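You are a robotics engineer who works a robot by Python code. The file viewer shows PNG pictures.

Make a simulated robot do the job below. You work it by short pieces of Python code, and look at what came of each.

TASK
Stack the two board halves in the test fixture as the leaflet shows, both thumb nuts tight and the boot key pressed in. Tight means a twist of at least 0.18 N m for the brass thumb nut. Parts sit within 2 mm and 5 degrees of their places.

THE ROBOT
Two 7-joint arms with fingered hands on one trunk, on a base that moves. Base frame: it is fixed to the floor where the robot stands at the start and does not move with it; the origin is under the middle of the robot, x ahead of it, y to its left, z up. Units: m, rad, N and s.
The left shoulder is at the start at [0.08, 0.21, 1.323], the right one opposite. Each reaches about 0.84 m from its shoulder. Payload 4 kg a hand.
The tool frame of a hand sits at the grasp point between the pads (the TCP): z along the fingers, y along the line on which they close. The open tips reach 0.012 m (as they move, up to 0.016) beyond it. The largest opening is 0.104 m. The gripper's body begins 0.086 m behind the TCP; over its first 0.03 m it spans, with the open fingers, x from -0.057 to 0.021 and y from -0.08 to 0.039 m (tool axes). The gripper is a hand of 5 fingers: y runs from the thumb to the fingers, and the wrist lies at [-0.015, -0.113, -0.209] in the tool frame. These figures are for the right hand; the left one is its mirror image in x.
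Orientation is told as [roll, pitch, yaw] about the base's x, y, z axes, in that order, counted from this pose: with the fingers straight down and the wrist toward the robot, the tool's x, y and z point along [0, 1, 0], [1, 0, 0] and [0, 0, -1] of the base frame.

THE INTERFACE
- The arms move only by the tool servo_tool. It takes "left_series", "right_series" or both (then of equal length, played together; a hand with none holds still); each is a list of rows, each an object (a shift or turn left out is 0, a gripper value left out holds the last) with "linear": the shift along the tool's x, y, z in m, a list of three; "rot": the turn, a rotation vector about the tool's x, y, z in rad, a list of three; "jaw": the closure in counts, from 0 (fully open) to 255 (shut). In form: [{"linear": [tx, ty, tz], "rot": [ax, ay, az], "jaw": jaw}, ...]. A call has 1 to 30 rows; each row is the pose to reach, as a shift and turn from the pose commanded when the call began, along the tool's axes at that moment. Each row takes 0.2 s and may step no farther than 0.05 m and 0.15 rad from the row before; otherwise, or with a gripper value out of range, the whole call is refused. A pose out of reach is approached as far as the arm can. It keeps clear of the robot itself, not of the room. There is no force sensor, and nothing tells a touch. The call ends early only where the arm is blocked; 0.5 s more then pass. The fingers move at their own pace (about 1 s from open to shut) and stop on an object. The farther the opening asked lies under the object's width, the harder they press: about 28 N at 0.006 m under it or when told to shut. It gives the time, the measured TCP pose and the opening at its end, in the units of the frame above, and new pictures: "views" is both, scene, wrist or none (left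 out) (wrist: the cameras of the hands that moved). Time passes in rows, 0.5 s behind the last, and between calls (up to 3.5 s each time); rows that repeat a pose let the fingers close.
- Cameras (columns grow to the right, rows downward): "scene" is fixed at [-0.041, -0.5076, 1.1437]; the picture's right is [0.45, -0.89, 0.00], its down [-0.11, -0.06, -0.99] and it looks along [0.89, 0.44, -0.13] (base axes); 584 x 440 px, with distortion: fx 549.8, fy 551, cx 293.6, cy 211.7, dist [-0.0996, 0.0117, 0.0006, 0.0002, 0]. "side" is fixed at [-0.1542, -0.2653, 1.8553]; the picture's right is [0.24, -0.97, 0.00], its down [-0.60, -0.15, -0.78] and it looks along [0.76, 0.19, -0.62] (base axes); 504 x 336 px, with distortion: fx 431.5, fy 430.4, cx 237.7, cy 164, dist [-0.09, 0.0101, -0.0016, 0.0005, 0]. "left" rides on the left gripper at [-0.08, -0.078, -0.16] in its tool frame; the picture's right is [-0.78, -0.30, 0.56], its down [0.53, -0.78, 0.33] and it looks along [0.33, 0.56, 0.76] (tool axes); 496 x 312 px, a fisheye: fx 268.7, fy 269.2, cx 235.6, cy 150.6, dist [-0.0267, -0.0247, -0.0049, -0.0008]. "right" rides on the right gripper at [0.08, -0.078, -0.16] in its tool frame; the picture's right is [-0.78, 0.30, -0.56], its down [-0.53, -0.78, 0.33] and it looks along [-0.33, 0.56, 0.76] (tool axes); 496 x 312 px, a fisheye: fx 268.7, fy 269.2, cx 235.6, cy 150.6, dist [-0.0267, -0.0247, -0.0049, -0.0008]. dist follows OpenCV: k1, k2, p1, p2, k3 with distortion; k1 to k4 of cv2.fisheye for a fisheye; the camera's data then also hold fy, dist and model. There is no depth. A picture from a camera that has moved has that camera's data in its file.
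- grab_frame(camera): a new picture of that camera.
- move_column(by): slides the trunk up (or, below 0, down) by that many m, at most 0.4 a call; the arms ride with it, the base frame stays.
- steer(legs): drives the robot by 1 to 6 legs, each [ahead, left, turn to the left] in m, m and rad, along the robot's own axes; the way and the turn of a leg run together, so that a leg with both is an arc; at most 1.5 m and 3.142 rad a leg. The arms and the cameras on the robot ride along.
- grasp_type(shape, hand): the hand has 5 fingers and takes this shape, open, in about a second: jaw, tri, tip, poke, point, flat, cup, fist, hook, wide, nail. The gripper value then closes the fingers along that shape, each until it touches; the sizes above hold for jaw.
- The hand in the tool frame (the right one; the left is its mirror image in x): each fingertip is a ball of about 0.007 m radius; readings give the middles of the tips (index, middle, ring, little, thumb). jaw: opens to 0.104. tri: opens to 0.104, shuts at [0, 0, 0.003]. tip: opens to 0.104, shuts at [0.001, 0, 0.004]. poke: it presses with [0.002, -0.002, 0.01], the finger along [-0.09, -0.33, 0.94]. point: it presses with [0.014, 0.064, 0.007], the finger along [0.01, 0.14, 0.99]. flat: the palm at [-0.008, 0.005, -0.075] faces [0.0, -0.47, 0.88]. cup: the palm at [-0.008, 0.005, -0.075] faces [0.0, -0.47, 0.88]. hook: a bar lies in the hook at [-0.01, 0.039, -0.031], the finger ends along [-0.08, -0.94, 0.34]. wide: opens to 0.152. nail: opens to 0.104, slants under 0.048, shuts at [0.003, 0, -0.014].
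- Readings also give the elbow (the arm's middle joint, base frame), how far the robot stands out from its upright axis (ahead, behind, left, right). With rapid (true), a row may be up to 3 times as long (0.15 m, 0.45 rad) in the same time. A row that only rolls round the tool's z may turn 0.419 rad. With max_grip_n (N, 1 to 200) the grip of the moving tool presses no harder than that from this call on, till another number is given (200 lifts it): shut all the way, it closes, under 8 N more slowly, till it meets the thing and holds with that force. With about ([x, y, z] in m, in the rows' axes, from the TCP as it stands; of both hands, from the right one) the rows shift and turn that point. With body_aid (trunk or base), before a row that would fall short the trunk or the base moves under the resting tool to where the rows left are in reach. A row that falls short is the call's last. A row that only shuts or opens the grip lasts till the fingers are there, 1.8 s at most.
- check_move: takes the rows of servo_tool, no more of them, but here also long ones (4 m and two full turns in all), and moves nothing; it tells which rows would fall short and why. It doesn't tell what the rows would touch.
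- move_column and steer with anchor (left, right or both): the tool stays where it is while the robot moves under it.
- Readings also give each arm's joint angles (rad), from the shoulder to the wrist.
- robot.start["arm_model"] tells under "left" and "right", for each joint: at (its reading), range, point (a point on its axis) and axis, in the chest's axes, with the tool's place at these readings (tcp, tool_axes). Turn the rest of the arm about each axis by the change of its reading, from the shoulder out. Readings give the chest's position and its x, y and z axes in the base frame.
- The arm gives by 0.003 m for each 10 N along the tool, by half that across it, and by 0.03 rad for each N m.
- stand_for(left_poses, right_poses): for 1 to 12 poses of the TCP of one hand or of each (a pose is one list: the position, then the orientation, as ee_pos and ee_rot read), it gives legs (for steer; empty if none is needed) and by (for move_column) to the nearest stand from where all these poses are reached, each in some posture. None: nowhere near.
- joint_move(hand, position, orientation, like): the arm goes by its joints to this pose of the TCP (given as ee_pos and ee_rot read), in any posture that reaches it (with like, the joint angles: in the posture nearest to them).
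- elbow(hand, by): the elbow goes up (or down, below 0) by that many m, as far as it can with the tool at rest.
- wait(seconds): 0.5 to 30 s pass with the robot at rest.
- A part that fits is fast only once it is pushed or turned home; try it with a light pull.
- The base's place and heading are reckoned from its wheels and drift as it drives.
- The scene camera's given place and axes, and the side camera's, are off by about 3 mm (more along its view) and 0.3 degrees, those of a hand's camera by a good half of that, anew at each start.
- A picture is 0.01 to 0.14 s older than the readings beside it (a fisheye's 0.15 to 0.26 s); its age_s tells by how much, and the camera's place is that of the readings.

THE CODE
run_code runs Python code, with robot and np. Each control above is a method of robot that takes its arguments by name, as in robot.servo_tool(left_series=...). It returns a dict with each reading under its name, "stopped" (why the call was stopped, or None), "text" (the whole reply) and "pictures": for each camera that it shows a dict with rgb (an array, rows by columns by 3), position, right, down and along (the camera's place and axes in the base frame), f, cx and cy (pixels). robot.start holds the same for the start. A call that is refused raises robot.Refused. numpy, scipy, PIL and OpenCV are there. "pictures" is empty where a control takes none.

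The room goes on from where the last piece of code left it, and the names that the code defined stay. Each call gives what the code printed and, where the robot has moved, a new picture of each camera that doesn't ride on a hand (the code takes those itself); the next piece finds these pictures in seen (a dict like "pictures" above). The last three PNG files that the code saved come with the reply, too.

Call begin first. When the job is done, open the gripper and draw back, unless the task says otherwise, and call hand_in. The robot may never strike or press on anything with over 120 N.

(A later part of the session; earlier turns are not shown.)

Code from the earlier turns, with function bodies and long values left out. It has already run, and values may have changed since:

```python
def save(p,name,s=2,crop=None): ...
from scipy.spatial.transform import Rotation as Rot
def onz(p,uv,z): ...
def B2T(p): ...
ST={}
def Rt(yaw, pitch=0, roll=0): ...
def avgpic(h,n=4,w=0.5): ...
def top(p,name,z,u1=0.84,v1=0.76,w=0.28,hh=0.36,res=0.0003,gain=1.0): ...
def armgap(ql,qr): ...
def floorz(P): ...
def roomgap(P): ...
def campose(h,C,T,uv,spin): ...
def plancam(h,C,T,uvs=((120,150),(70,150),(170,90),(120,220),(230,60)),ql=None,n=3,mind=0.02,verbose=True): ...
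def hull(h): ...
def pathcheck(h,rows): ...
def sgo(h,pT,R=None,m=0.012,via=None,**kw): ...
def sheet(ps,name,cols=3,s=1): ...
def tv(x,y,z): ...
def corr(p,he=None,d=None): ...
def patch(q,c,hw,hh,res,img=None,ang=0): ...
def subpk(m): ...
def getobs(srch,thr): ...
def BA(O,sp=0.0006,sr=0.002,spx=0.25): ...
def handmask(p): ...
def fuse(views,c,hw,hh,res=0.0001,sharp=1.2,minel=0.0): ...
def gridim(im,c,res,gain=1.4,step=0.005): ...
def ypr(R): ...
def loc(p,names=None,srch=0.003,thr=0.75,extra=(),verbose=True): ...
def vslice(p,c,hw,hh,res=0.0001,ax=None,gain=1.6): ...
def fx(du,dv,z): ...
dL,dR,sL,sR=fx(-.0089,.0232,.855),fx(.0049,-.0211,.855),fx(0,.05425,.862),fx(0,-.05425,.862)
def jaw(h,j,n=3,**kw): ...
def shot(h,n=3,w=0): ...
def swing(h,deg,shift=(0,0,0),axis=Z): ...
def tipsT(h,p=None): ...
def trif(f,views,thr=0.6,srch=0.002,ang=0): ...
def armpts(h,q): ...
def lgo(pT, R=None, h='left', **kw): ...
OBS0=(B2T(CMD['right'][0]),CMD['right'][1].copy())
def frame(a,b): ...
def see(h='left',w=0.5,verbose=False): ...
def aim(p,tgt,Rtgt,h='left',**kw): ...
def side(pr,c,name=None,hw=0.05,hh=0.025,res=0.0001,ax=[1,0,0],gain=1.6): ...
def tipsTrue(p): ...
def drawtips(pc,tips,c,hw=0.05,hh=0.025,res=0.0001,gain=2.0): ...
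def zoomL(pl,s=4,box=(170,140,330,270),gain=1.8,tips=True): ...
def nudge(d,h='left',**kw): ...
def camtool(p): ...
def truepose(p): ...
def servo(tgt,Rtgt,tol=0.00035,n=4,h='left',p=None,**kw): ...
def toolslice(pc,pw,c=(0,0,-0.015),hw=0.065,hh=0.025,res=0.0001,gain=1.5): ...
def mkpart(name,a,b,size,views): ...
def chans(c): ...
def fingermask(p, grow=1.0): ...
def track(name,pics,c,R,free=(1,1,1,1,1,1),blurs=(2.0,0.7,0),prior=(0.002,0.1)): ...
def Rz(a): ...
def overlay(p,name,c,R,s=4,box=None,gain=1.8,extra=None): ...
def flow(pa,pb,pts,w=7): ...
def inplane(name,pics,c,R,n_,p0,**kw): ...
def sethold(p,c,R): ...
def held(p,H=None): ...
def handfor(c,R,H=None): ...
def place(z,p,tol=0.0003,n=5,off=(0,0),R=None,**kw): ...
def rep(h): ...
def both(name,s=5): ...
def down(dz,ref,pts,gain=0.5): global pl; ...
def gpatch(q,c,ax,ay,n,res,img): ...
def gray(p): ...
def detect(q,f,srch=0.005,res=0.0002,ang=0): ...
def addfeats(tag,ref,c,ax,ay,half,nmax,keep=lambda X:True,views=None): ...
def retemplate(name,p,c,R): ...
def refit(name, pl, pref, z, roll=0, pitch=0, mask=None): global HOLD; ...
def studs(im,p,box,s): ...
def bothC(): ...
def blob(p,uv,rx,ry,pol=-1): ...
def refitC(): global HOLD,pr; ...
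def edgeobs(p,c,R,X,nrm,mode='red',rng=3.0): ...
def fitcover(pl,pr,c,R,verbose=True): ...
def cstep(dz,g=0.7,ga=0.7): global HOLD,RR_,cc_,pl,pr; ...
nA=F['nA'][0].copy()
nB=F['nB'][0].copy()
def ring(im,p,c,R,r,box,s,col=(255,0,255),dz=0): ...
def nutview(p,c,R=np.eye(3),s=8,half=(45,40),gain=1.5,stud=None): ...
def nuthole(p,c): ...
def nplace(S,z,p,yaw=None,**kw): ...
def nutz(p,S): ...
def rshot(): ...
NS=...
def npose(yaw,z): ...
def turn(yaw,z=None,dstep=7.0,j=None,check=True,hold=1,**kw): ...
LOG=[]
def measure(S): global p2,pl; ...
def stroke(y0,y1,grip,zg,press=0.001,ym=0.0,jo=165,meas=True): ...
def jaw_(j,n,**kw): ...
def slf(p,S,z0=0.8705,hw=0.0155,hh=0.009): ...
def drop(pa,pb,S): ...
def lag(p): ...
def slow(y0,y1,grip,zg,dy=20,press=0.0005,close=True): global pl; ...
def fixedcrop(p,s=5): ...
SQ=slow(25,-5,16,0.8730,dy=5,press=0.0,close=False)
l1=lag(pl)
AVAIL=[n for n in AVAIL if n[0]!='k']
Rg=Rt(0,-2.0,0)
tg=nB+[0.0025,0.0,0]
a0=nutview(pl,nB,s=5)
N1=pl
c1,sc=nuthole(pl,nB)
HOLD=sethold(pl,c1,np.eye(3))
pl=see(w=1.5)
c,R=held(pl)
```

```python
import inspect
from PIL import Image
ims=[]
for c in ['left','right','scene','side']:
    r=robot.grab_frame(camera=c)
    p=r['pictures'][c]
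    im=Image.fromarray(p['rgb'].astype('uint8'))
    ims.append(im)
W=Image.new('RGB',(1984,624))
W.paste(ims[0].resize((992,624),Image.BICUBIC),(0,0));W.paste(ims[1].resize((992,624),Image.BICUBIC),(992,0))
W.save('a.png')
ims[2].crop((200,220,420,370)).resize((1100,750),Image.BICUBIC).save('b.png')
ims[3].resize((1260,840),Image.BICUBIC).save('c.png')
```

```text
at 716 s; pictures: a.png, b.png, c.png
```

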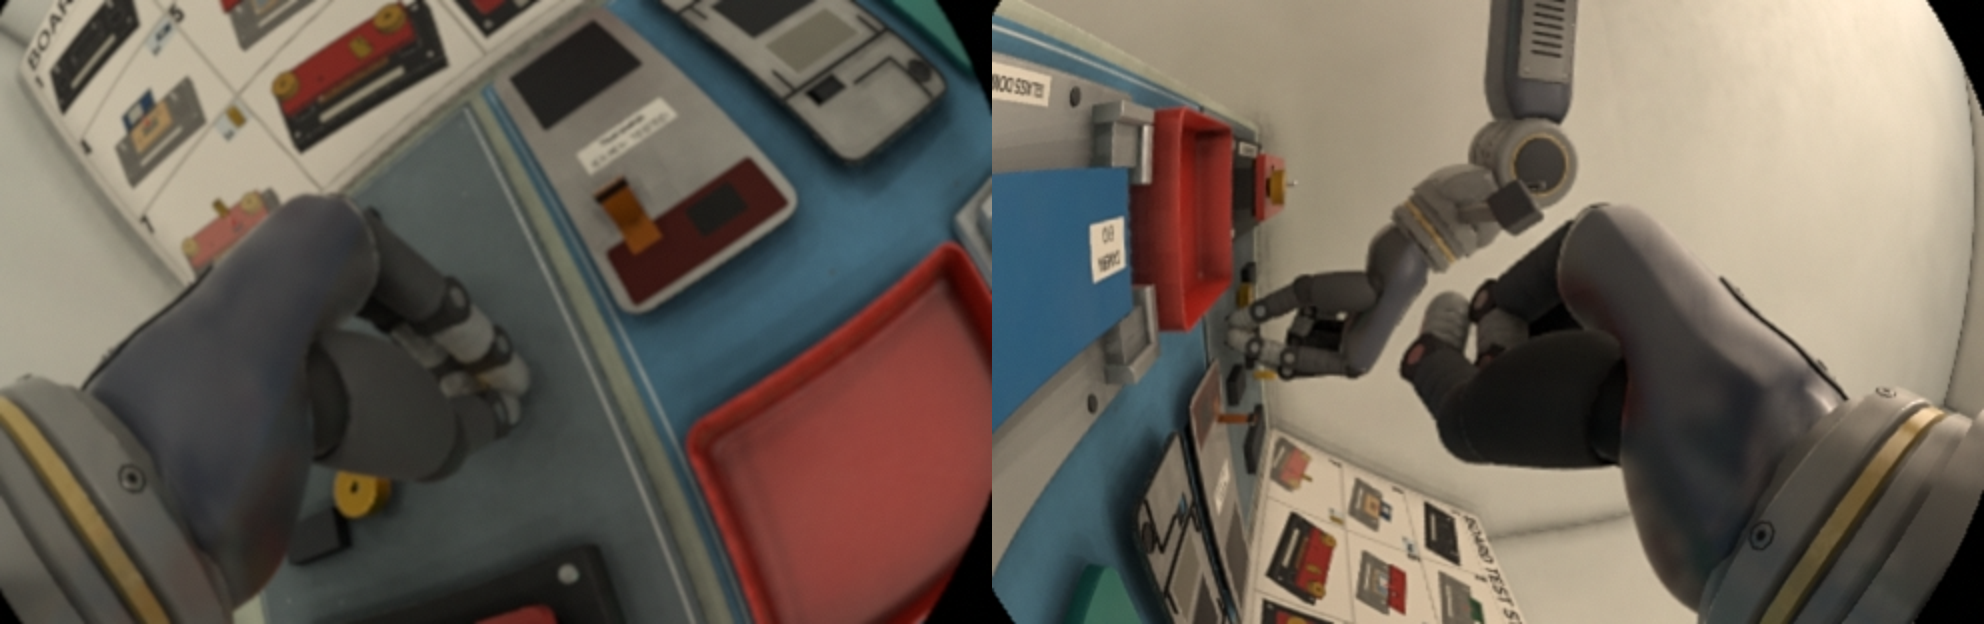

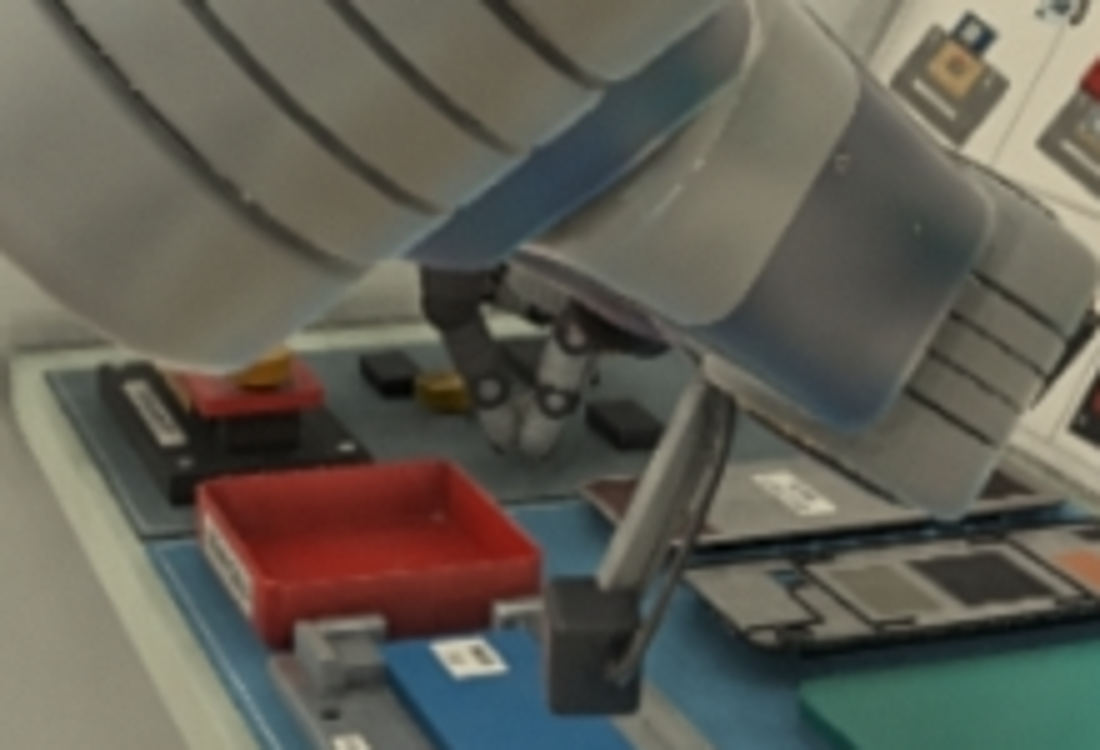

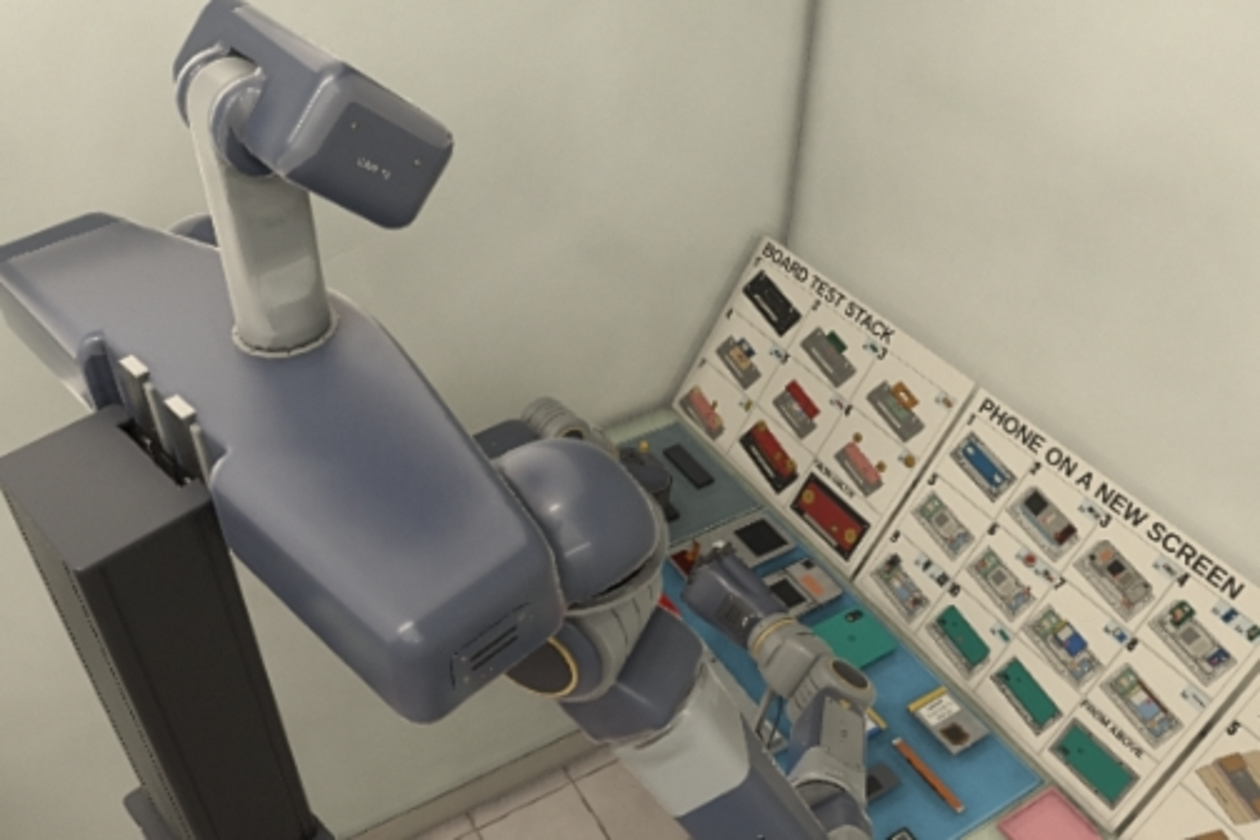

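```python
print(nA,nB,NS, HOLD)
p_b=shot('left',2)
nudge([0,0,70],step=0.015)
pl=see(verbose=False)
top(corr(pl),'a.png',0.8364,u1=0.80,v1=0.74,w=0.26,hh=0.28,res=0.0003,gain=1.6)
save(pl,'b.png',2)
print(B2T(onz(corr(pl),[178,246],0.8364)))
```

```text
[0.6406 0.6084 0.8362] [0.655  0.5566 0.8364] {'S': array([0.5572, 0.5667, 0.862 ]), 'off': array([ 0.0011, -0.0003, -0.002 ]), 'yaw': 0, 'R0': array([[ 0.7187,  0.695 ,  0.0241],
       [ 0.6953, -0.7179, -0.0345],
       [-0.0067,  0.0416, -0.9991]]), 'arm': array([ 0.0019, -0.0003,  0.8738])} (array([ 0.0022,  0.0002, -0.0008]), array([[-0.0004,  1.    , -0.003 ],
       [ 0.9991,  0.0005,  0.0419],
       [ 0.0419, -0.003 , -0.9991]]))
  seen left [658.27 557.51 910.54] [ 0.  -2.4 -0.2] cmd-true [ 1.06 -0.28 -0.52]
[0.6832 0.7003 0.8364]
at 718 s; pictures: scene, side, a.png, b.png
```

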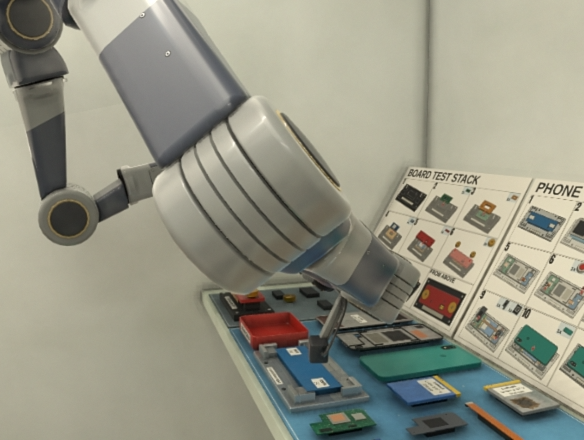

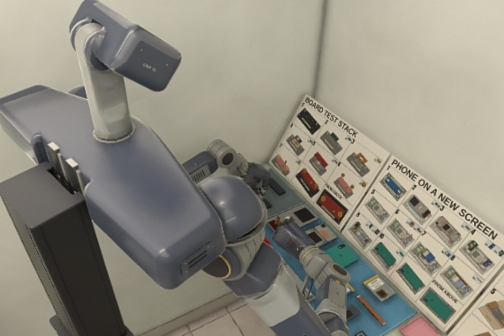

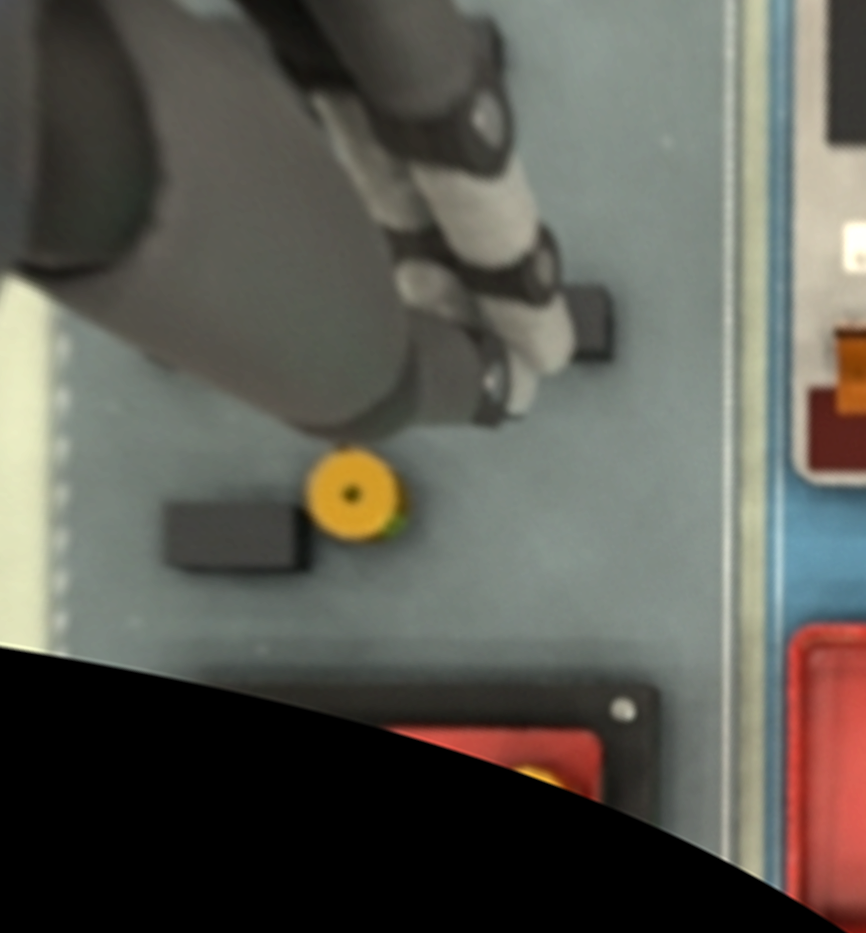

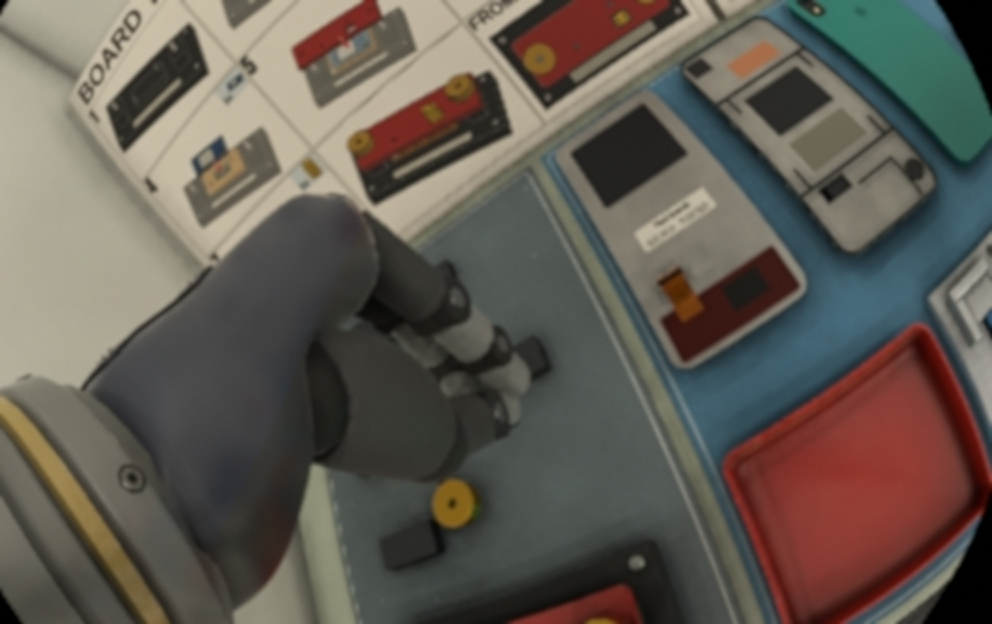

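```python
c,sc=nuthole(pl,[0.6515,0.6344,0.8364]);print(c,sc);nB2=np.array([c[0],c[1],0.8364])
jaw('left',150,4)
lgo([nB2[0]+0.002,nB2[1],0.885],Rt(0,-1.2))
pl=see();c,sc=nuthole(pl,nB2);print(c,sc, tipsTrue(pl).round(4))
p2=shot('right')
sheet([pl,p2],'a.png',2,2)
Image.fromarray(zoomL(pl,5)).save('b.png')
```

```text
[0.6518 0.6346 0.8364] 0.9722719
left jaw 150 gap 0.0414 [[-0.0094, 0.0279, 0.0033], [0.0094, 0.0282, 0.0038], [0.0249, -0.007, -0.0561], [0.036, -0.0077, -0.0616], [0.001, -0.0296, 0.0031]]
  seen left [651.94 634.6  885.27] [-0.  -1.2 -0.2] cmd-true [ 1.86 -0.01 -0.27]
[0.6519 0.6347 0.8364] 0.9681225 [[0.6799 0.6252 0.8826]
 [0.6802 0.644  0.882 ]
 [0.6438 0.6597 0.9411]
 [0.643  0.6708 0.9466]
 [0.6224 0.6356 0.8815]]
at 722 s; pictures: scene, side, a.png, b.png
```

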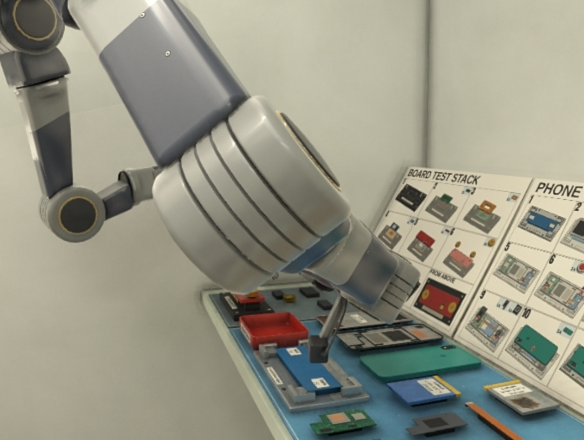

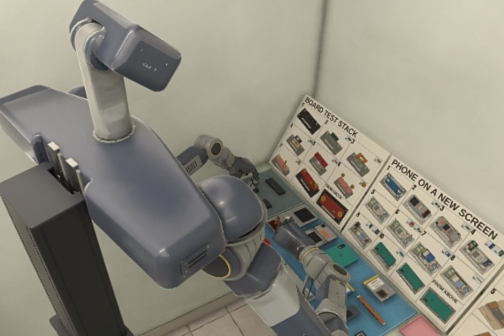

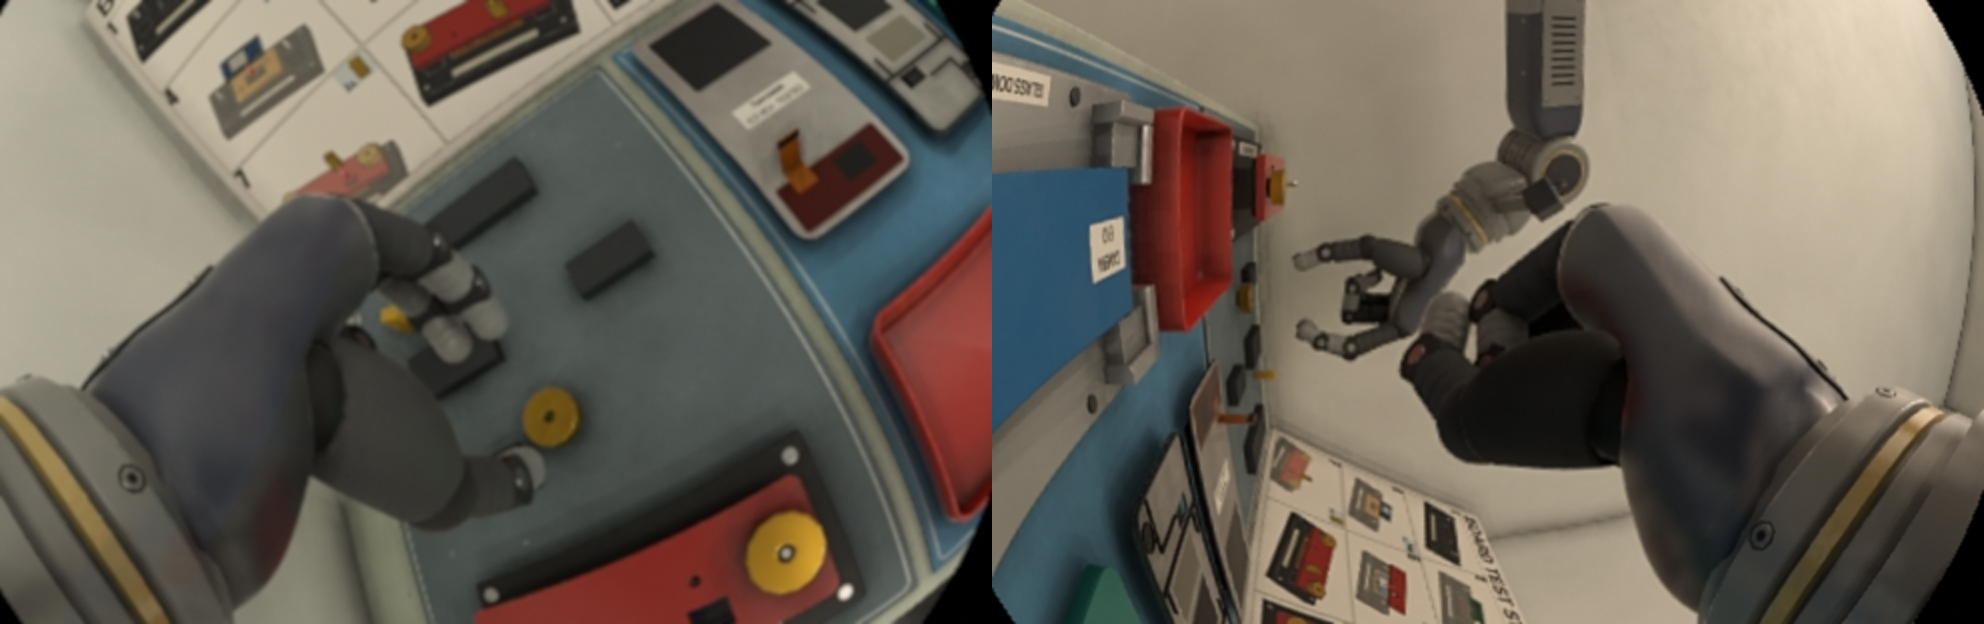

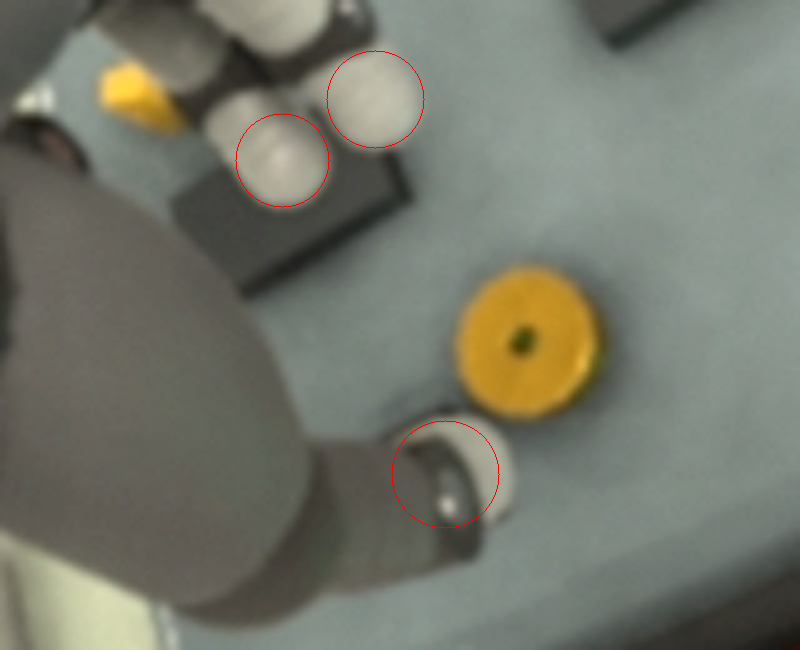

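```python
ims=[]
for z in (0.858,0.846,0.840):
    t,R=truepose(pl)
    aim(pl,[nB2[0]+0.002,nB2[1],z],Rt(0,-1.2),step=0.008 if z>0.85 else 0.003)
    pl=see();c,sc=nuthole(pl,nB2);print(c,sc,ST['left_finger_gap']);ims.append(zoomL(pl,3))
    if sc<0.8 or np.linalg.norm(c-nB2)>0.001: break
sheet(ims,'a.png',3,1)
```

```text
seen left [653.37 634.37 857.56] [-0.  -1.3  0.2] cmd-true [2.29 0.22 0.17]
[0.6517 0.6344 0.8364] 0.96630037 0.0414
  seen left [654.29 635.15 846.04] [-0.  -1.2  0.2] cmd-true [ 1.8  -0.34  0.13]
[0.6518 0.6345 0.8364] 0.90232956 0.0414
  seen left [653.73 633.83 840.07] [-0.  -1.  -0.3] cmd-true [1.86 0.43 0.06]
[0.6515 0.6345 0.8364] 0.85221106 0.0414
at 727 s; pictures: scene, side, a.png
```

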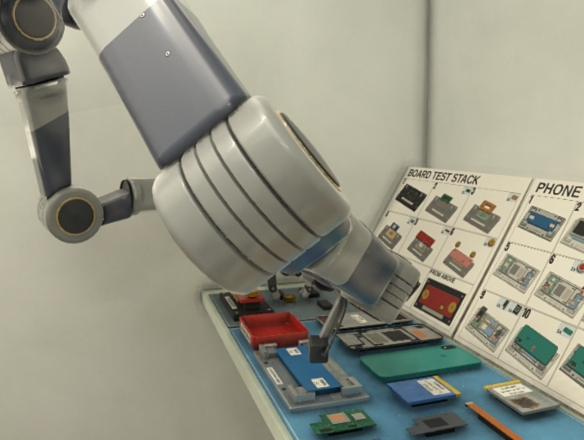

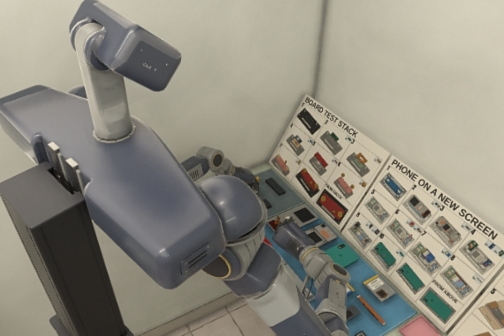

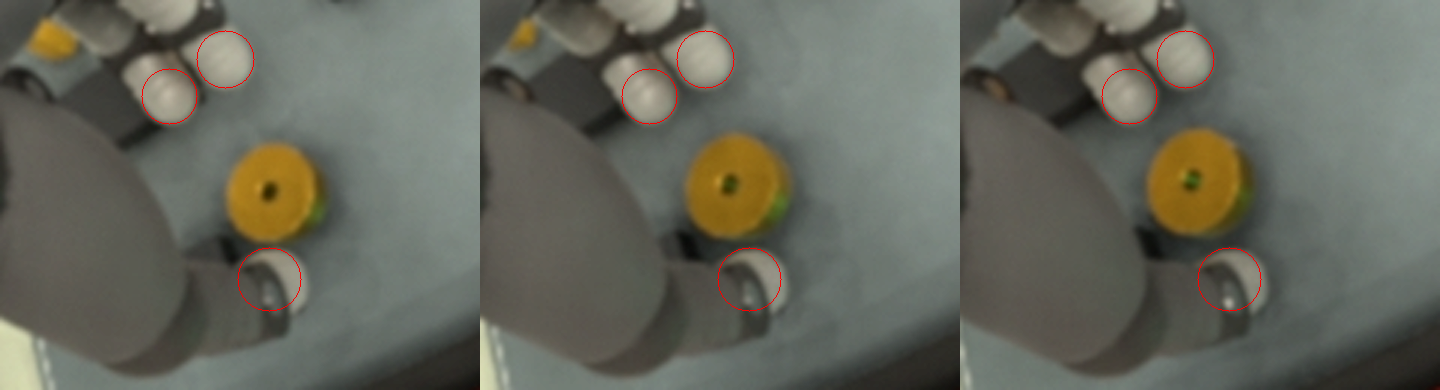

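```python
ims=[]
aim(pl,[nB2[0]+0.002,nB2[1],0.8362],Rt(0,-1.2),step=0.002)
pl=see();c,sc=nuthole(pl,nB2);print(c,sc,ST['left_finger_gap']);ims.append(zoomL(pl,4))
if np.linalg.norm(c-nB2)<0.001:
    jaw('left',255,1,max_grip_n=6)
    pl=see();c,sc=nuthole(pl,nB2);print(c,sc,ST['left_finger_gap'],tipsTrue(pl).round(4));ims.append(zoomL(pl,4))
    HOLD=sethold(pl,c,np.eye(3));print(HOLD)
sheet(ims,'a.png',2,1)
```

```text
seen left [653.97 635.08 836.09] [-0.  -1.  -0.3] cmd-true [ 1.69 -0.06  0.17]
[0.6515 0.6346 0.8364] 0.904722 0.0414
left jaw 255 gap 0.0185 [[-0.0093, 0.0149, 0.0039], [0.0092, 0.0157, 0.0036], [0.0251, -0.0071, -0.056], [0.0358, -0.0082, -0.0629], [0.0004, -0.0188, 0.0031]]
  seen left [653.84 635.07 835.98] [-0.  -1.  -0.3] cmd-true [ 1.82 -0.05  0.28]
[0.6526 0.6345 0.8364] 0.9082022 0.0184 [[0.6688 0.6257 0.8324]
 [0.6696 0.6442 0.8326]
 [0.6455 0.6591 0.897 ]
 [0.6443 0.6714 0.9029]
 [0.6351 0.6355 0.8326]]
(array([-0.0006, -0.0012, -0.0004]), array([[ 0.0004,  1.    , -0.0047],
       [ 0.9998, -0.0004,  0.0177],
       [ 0.0176, -0.0047, -0.9998]]))
at 730 s; pictures: scene, side, a.png
```

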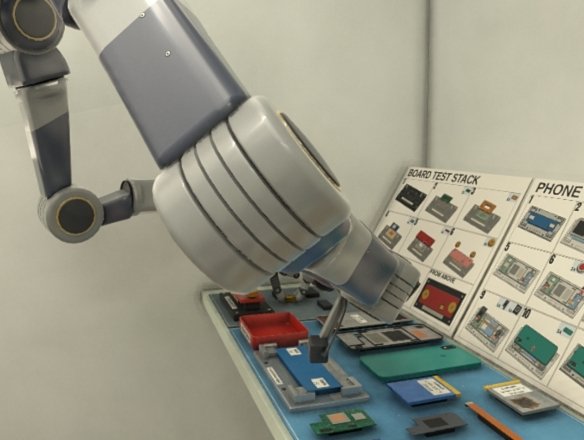

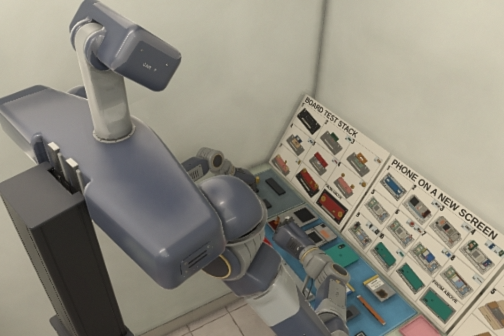

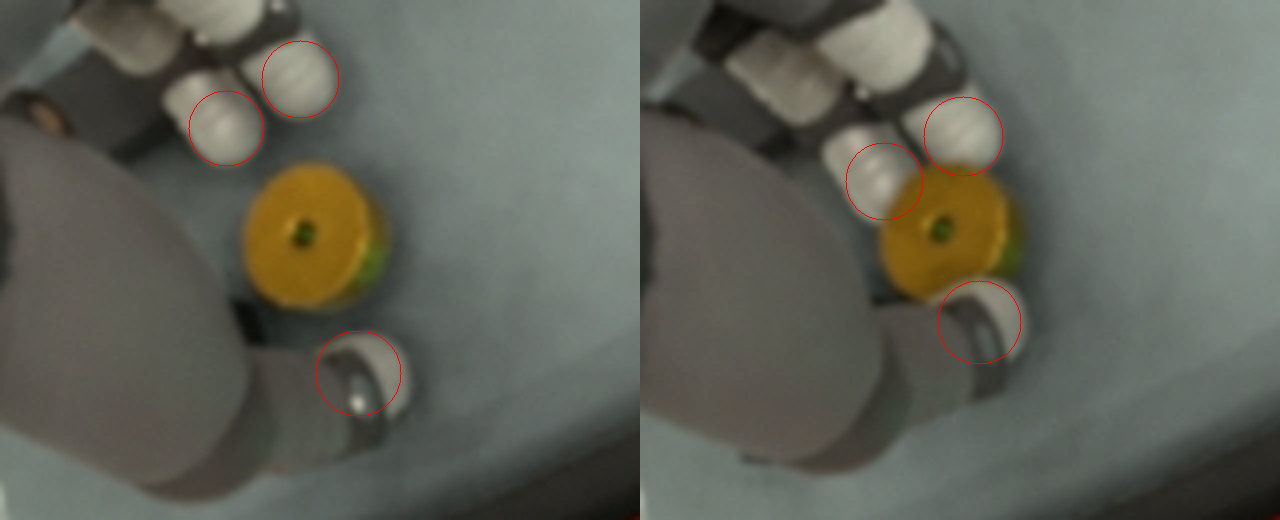

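```python
nudge([0,0,12],step=0.004);nudge([0,0,48],step=0.012)
pl=see();c,Rn=held(pl);print(c,nuthole(pl,c),ST['left_finger_gap'])
S=np.array([sL[0],sL[1],0.862]);print(S)
nplace(S,0.896,pl,step=0.02)
print(OBS0)
sgo('right',OBS0[0],OBS0[1],m=-0.005,via=[(OBS0[0]+[0.04,-0.10,0.01],OBS0[1])])
pl=see();pr=see('right');c,Rn=held(pl);print(c,nuthole(pl,c),ST['left_finger_gap'])
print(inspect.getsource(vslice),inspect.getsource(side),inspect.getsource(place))
sheet([nutview(pl,c,Rn,stud=S),nutview(pr,c,Rn,stud=S)],'a.png',2,1)
sheet([pl,pr],'b.png',2,2)
```

```text
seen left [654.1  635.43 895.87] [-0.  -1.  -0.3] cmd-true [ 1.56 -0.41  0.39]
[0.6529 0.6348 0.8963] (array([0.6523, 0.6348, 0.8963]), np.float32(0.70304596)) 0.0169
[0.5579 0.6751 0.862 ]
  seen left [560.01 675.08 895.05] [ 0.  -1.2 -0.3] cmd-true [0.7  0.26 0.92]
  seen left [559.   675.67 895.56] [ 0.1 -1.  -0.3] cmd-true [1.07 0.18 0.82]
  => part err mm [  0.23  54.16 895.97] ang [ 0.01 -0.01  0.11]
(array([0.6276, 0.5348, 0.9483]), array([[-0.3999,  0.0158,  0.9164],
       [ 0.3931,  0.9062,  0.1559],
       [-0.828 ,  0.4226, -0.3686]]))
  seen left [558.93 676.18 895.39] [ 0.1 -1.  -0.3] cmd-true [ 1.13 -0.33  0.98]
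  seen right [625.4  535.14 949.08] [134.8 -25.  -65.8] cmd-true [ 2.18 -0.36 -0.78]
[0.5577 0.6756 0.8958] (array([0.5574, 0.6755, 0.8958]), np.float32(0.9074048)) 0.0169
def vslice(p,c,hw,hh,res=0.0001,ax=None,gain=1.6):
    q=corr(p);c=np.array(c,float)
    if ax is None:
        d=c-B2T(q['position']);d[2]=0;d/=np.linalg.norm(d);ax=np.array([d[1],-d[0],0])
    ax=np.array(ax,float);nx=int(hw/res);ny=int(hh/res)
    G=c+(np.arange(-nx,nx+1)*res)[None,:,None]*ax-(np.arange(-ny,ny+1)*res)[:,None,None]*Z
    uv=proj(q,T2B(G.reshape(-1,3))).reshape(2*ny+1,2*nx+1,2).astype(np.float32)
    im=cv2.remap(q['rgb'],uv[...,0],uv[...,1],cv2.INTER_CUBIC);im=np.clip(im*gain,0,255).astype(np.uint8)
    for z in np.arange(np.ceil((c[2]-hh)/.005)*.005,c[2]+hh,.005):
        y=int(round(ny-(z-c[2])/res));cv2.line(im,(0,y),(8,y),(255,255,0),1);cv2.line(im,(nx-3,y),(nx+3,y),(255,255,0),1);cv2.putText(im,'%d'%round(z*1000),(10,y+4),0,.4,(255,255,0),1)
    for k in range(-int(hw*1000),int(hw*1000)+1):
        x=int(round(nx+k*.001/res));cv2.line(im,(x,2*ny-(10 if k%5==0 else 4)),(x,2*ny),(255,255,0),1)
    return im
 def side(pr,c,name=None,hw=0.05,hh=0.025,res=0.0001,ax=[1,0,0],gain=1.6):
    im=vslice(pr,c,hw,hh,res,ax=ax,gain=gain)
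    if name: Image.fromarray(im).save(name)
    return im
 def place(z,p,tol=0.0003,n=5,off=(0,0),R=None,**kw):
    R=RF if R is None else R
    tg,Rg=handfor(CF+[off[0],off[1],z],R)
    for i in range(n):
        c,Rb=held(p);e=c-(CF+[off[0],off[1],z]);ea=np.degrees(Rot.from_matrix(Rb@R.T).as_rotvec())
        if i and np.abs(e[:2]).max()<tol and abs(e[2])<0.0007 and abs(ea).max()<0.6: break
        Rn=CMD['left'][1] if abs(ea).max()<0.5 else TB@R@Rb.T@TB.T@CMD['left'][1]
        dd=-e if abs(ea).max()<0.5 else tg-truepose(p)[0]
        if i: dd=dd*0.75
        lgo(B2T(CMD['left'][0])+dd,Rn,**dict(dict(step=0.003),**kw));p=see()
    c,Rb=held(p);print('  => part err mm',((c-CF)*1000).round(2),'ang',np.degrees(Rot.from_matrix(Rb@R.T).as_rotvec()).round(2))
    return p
at 739 s; pictures: scene, side, a.png, b.png
```

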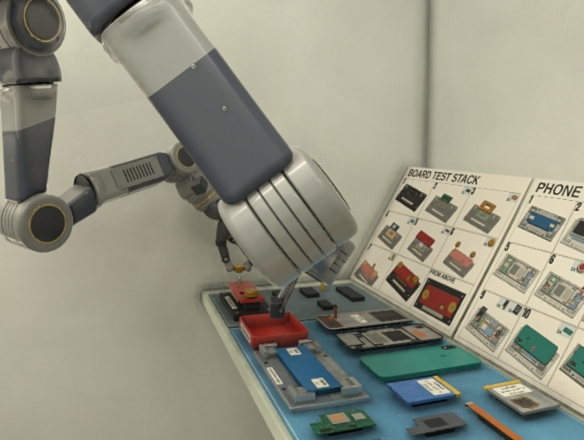

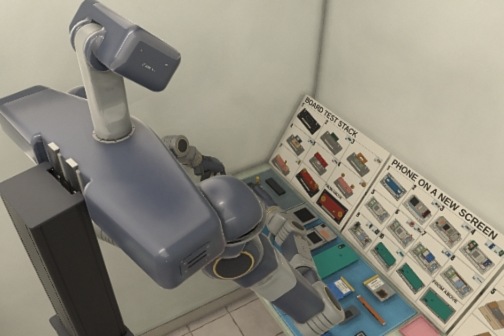

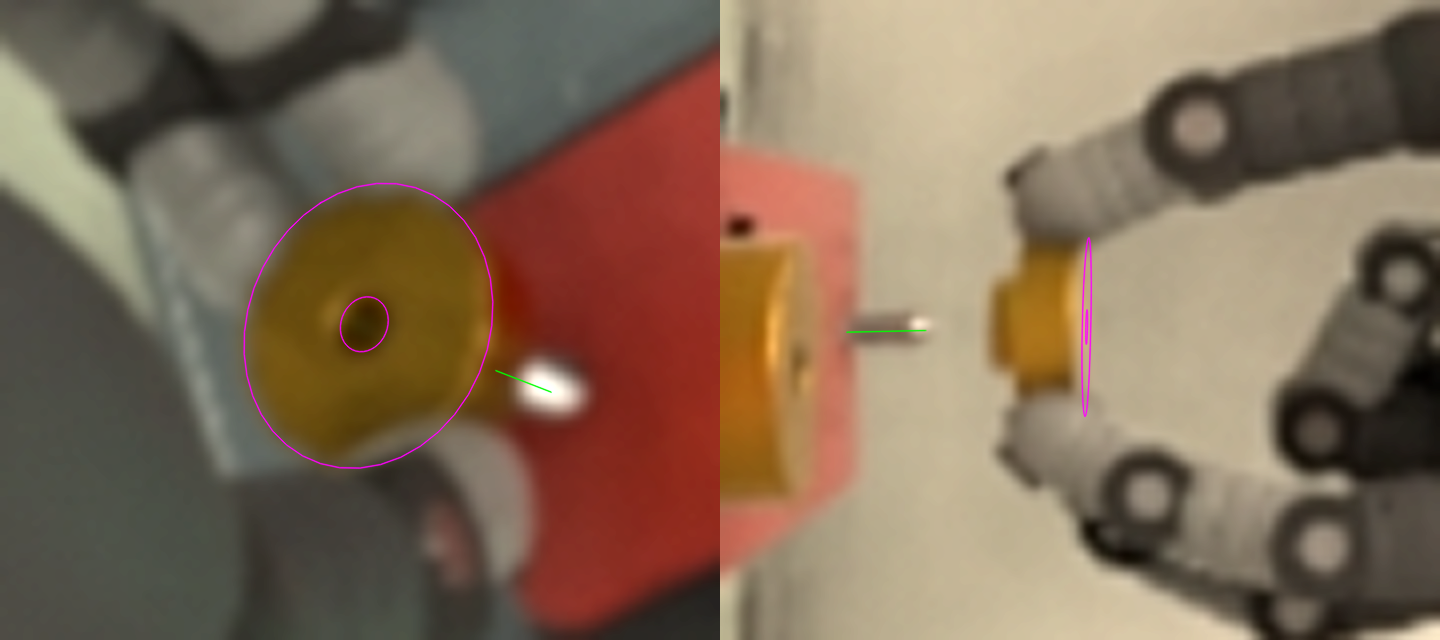

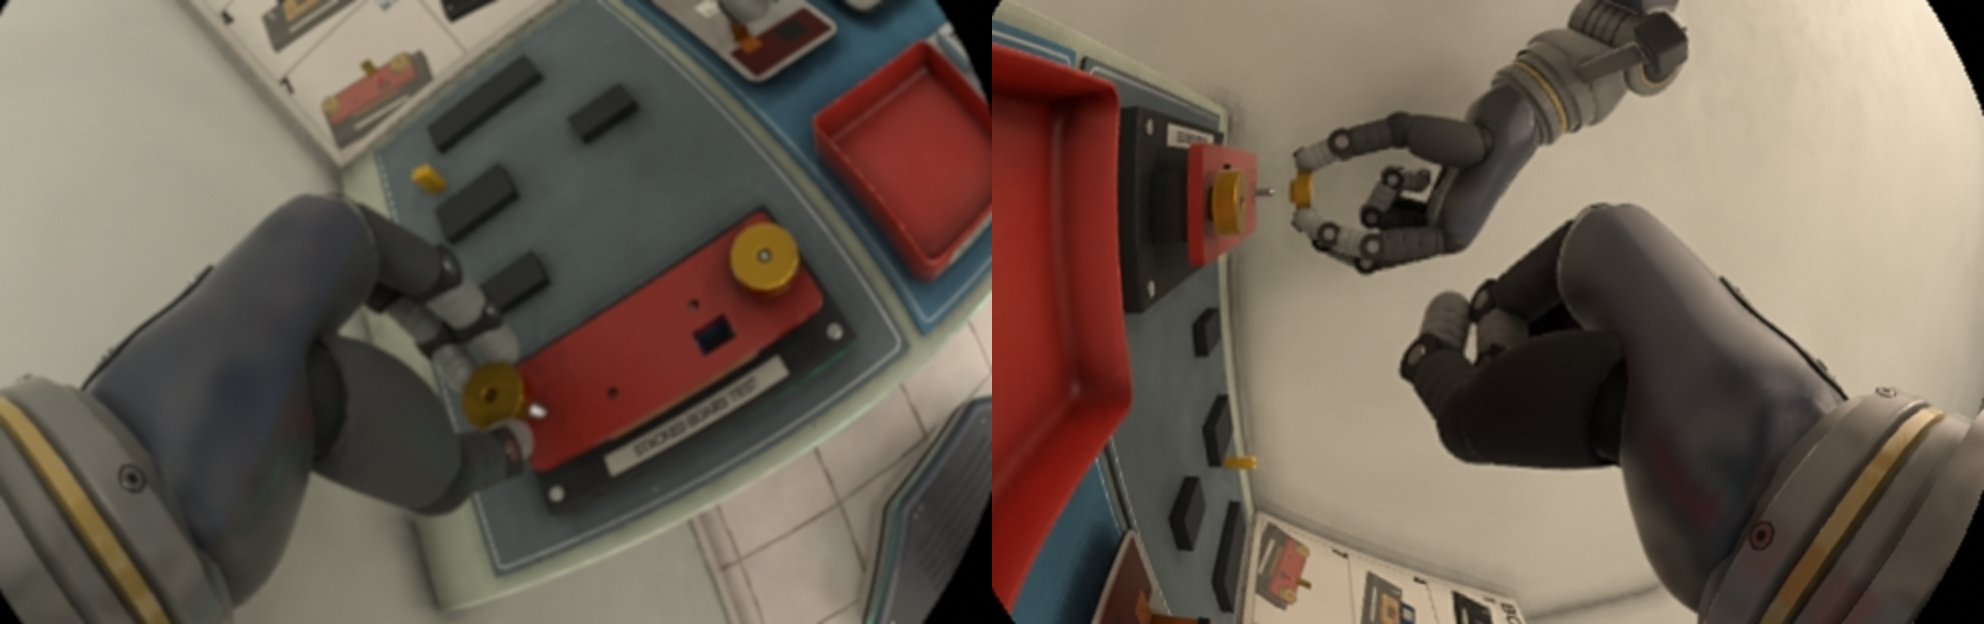

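```python
im=side(pr,[S[0],S[1],0.882],'a.png',hw=0.03,hh=0.022,res=0.00005)
```

```text
at 739 s; pictures: a.png
```

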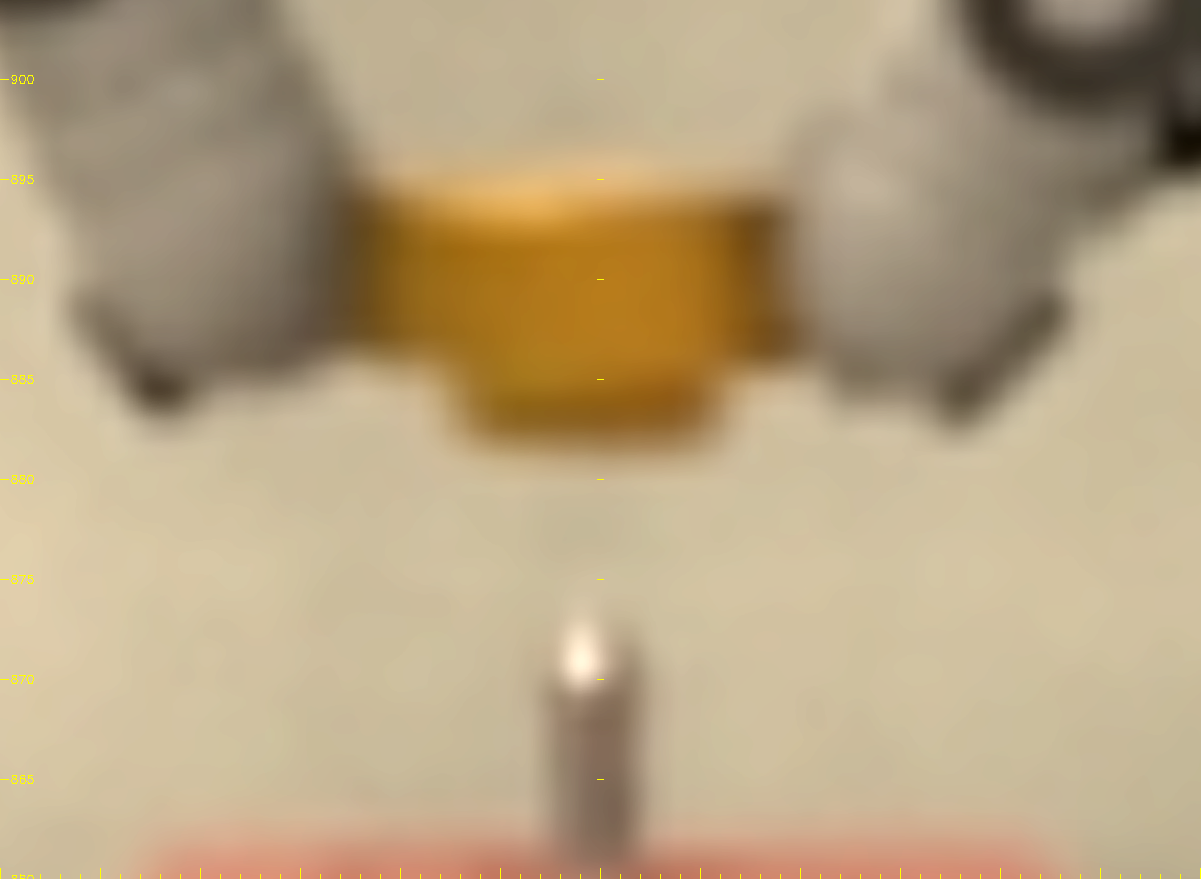

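```python
c2,sc=nuthole(pl,[c[0],c[1],0.8946]);print(c2,sc)
HOLD=sethold(pl,c2,Rot.from_euler('y',1.5,degrees=True).as_matrix())
pl=nplace(S,0.8868,pl)
p2=rshot();c,Rn=held(pl);print(c,nuthole(pl,c),ST['left_finger_gap'])
im=side(p2,[S[0],S[1],0.878],'a.png',hw=0.03,hh=0.022,res=0.00005)
```

```text
[0.558  0.6761 0.8946] 0.9047118
  seen left [558.53 674.46 888.74] [ 0.1 -2.8 -0.1] cmd-true [ 1.47  0.45 -0.13]
  seen left [559.38 674.86 888.  ] [ 0.  -2.9  0. ] cmd-true [ 0.86  0.62 -0.24]
  seen left [558.47 675.31 887.55] [ 0.1 -2.9 -0. ] cmd-true [ 1.38  0.45 -0.07]
  seen left [558.5  675.36 887.56] [ 0.1 -2.9 -0. ] cmd-true [ 1.63  0.35 -0.02]
  seen left [558.5  675.36 887.54] [ 0.1 -2.9 -0. ] cmd-true [1.9  0.25 0.04]
  => part err mm [  0.02  54.38 886.72] ang [ 0.25 -0.39 -0.  ]
[0.5576 0.6753 0.8867] (array([0.5575, 0.6752, 0.8867]), np.float32(0.85155165)) 0.0173
at 745 s; pictures: scene, side, a.png
```

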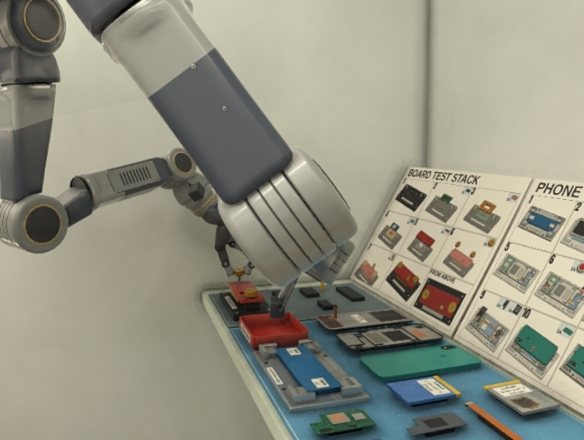

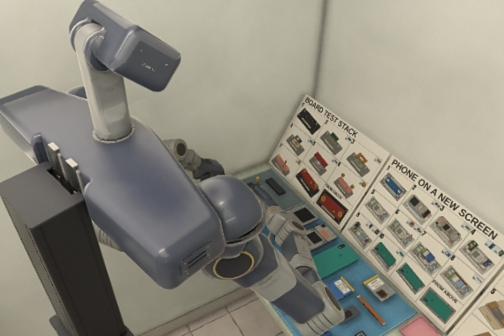

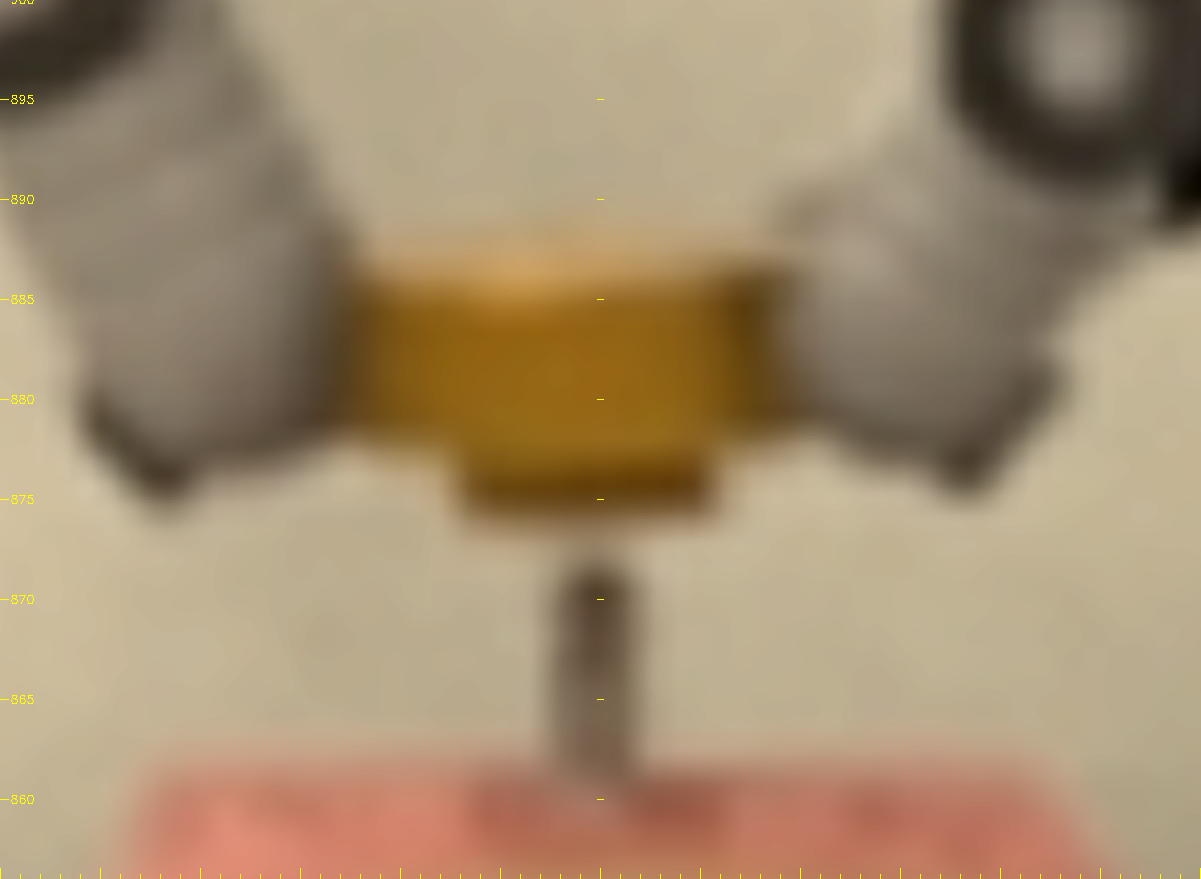

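```python
ims=[]
for i,dz in enumerate((2,2,2.5,2.5,2)):
    c,Rn=held(pl);e=(c-S)[:2]
    nudge([-e[0]*700,-e[1]*700,-dz],step=0.001)
    pl=see();p2=rshot();c,Rn=held(pl);ch,sc=nuthole(pl,c);zz=nutz(p2,S)
    print('model',(c*1000).round(2),'hole',(ch*1000).round(2),round(float(sc),2),'side z',round(zz*1000,2),ST['left_finger_gap'])
    ims.append(side(p2,[S[0],S[1],0.876],hw=0.025,hh=0.018,res=0.0001))
    if np.linalg.norm((ch-c)[:2])>0.0009: break
sheet(ims,'a.png',3,1)
```

```text
seen left [559.02 675.92 885.46] [ 0. -3.  0.] cmd-true [ 1.63 -0.4   0.12]
model [558.09 675.84 884.64] hole [558.03 675.71 884.64] 0.86 side z 886.2 0.0174
  seen left [559.05 675.16 883.5 ] [ 0.1 -2.9 -0. ] cmd-true [ 1.49 -0.12  0.08]
model [558.12 675.08 882.68] hole [558.32 675.01 882.68] 0.98 side z 884.1 0.0174
  seen left [558.72 674.94 881.26] [ 0.1 -3.  -0. ] cmd-true [ 1.68  0.15 -0.17]
model [557.8  674.86 880.43] hole [558.12 674.74 880.43] 0.9 side z 881.7 0.0178
  seen left [559.3  674.88 878.76] [ 0.  -2.9 -0. ] cmd-true [ 1.19  0.42 -0.18]
model [558.37 674.8  877.94] hole [558.7  674.84 877.94] 0.91 side z 879.1 0.0178
  seen left [558.83 675.28 876.21] [ 0.  -2.9  0. ] cmd-true [1.35 0.27 0.37]
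model [557.91 675.2  875.39] hole [558.58 675.37 875.39] 0.96 side z 876.9 0.0179
at 753 s; pictures: scene, side, a.png
```

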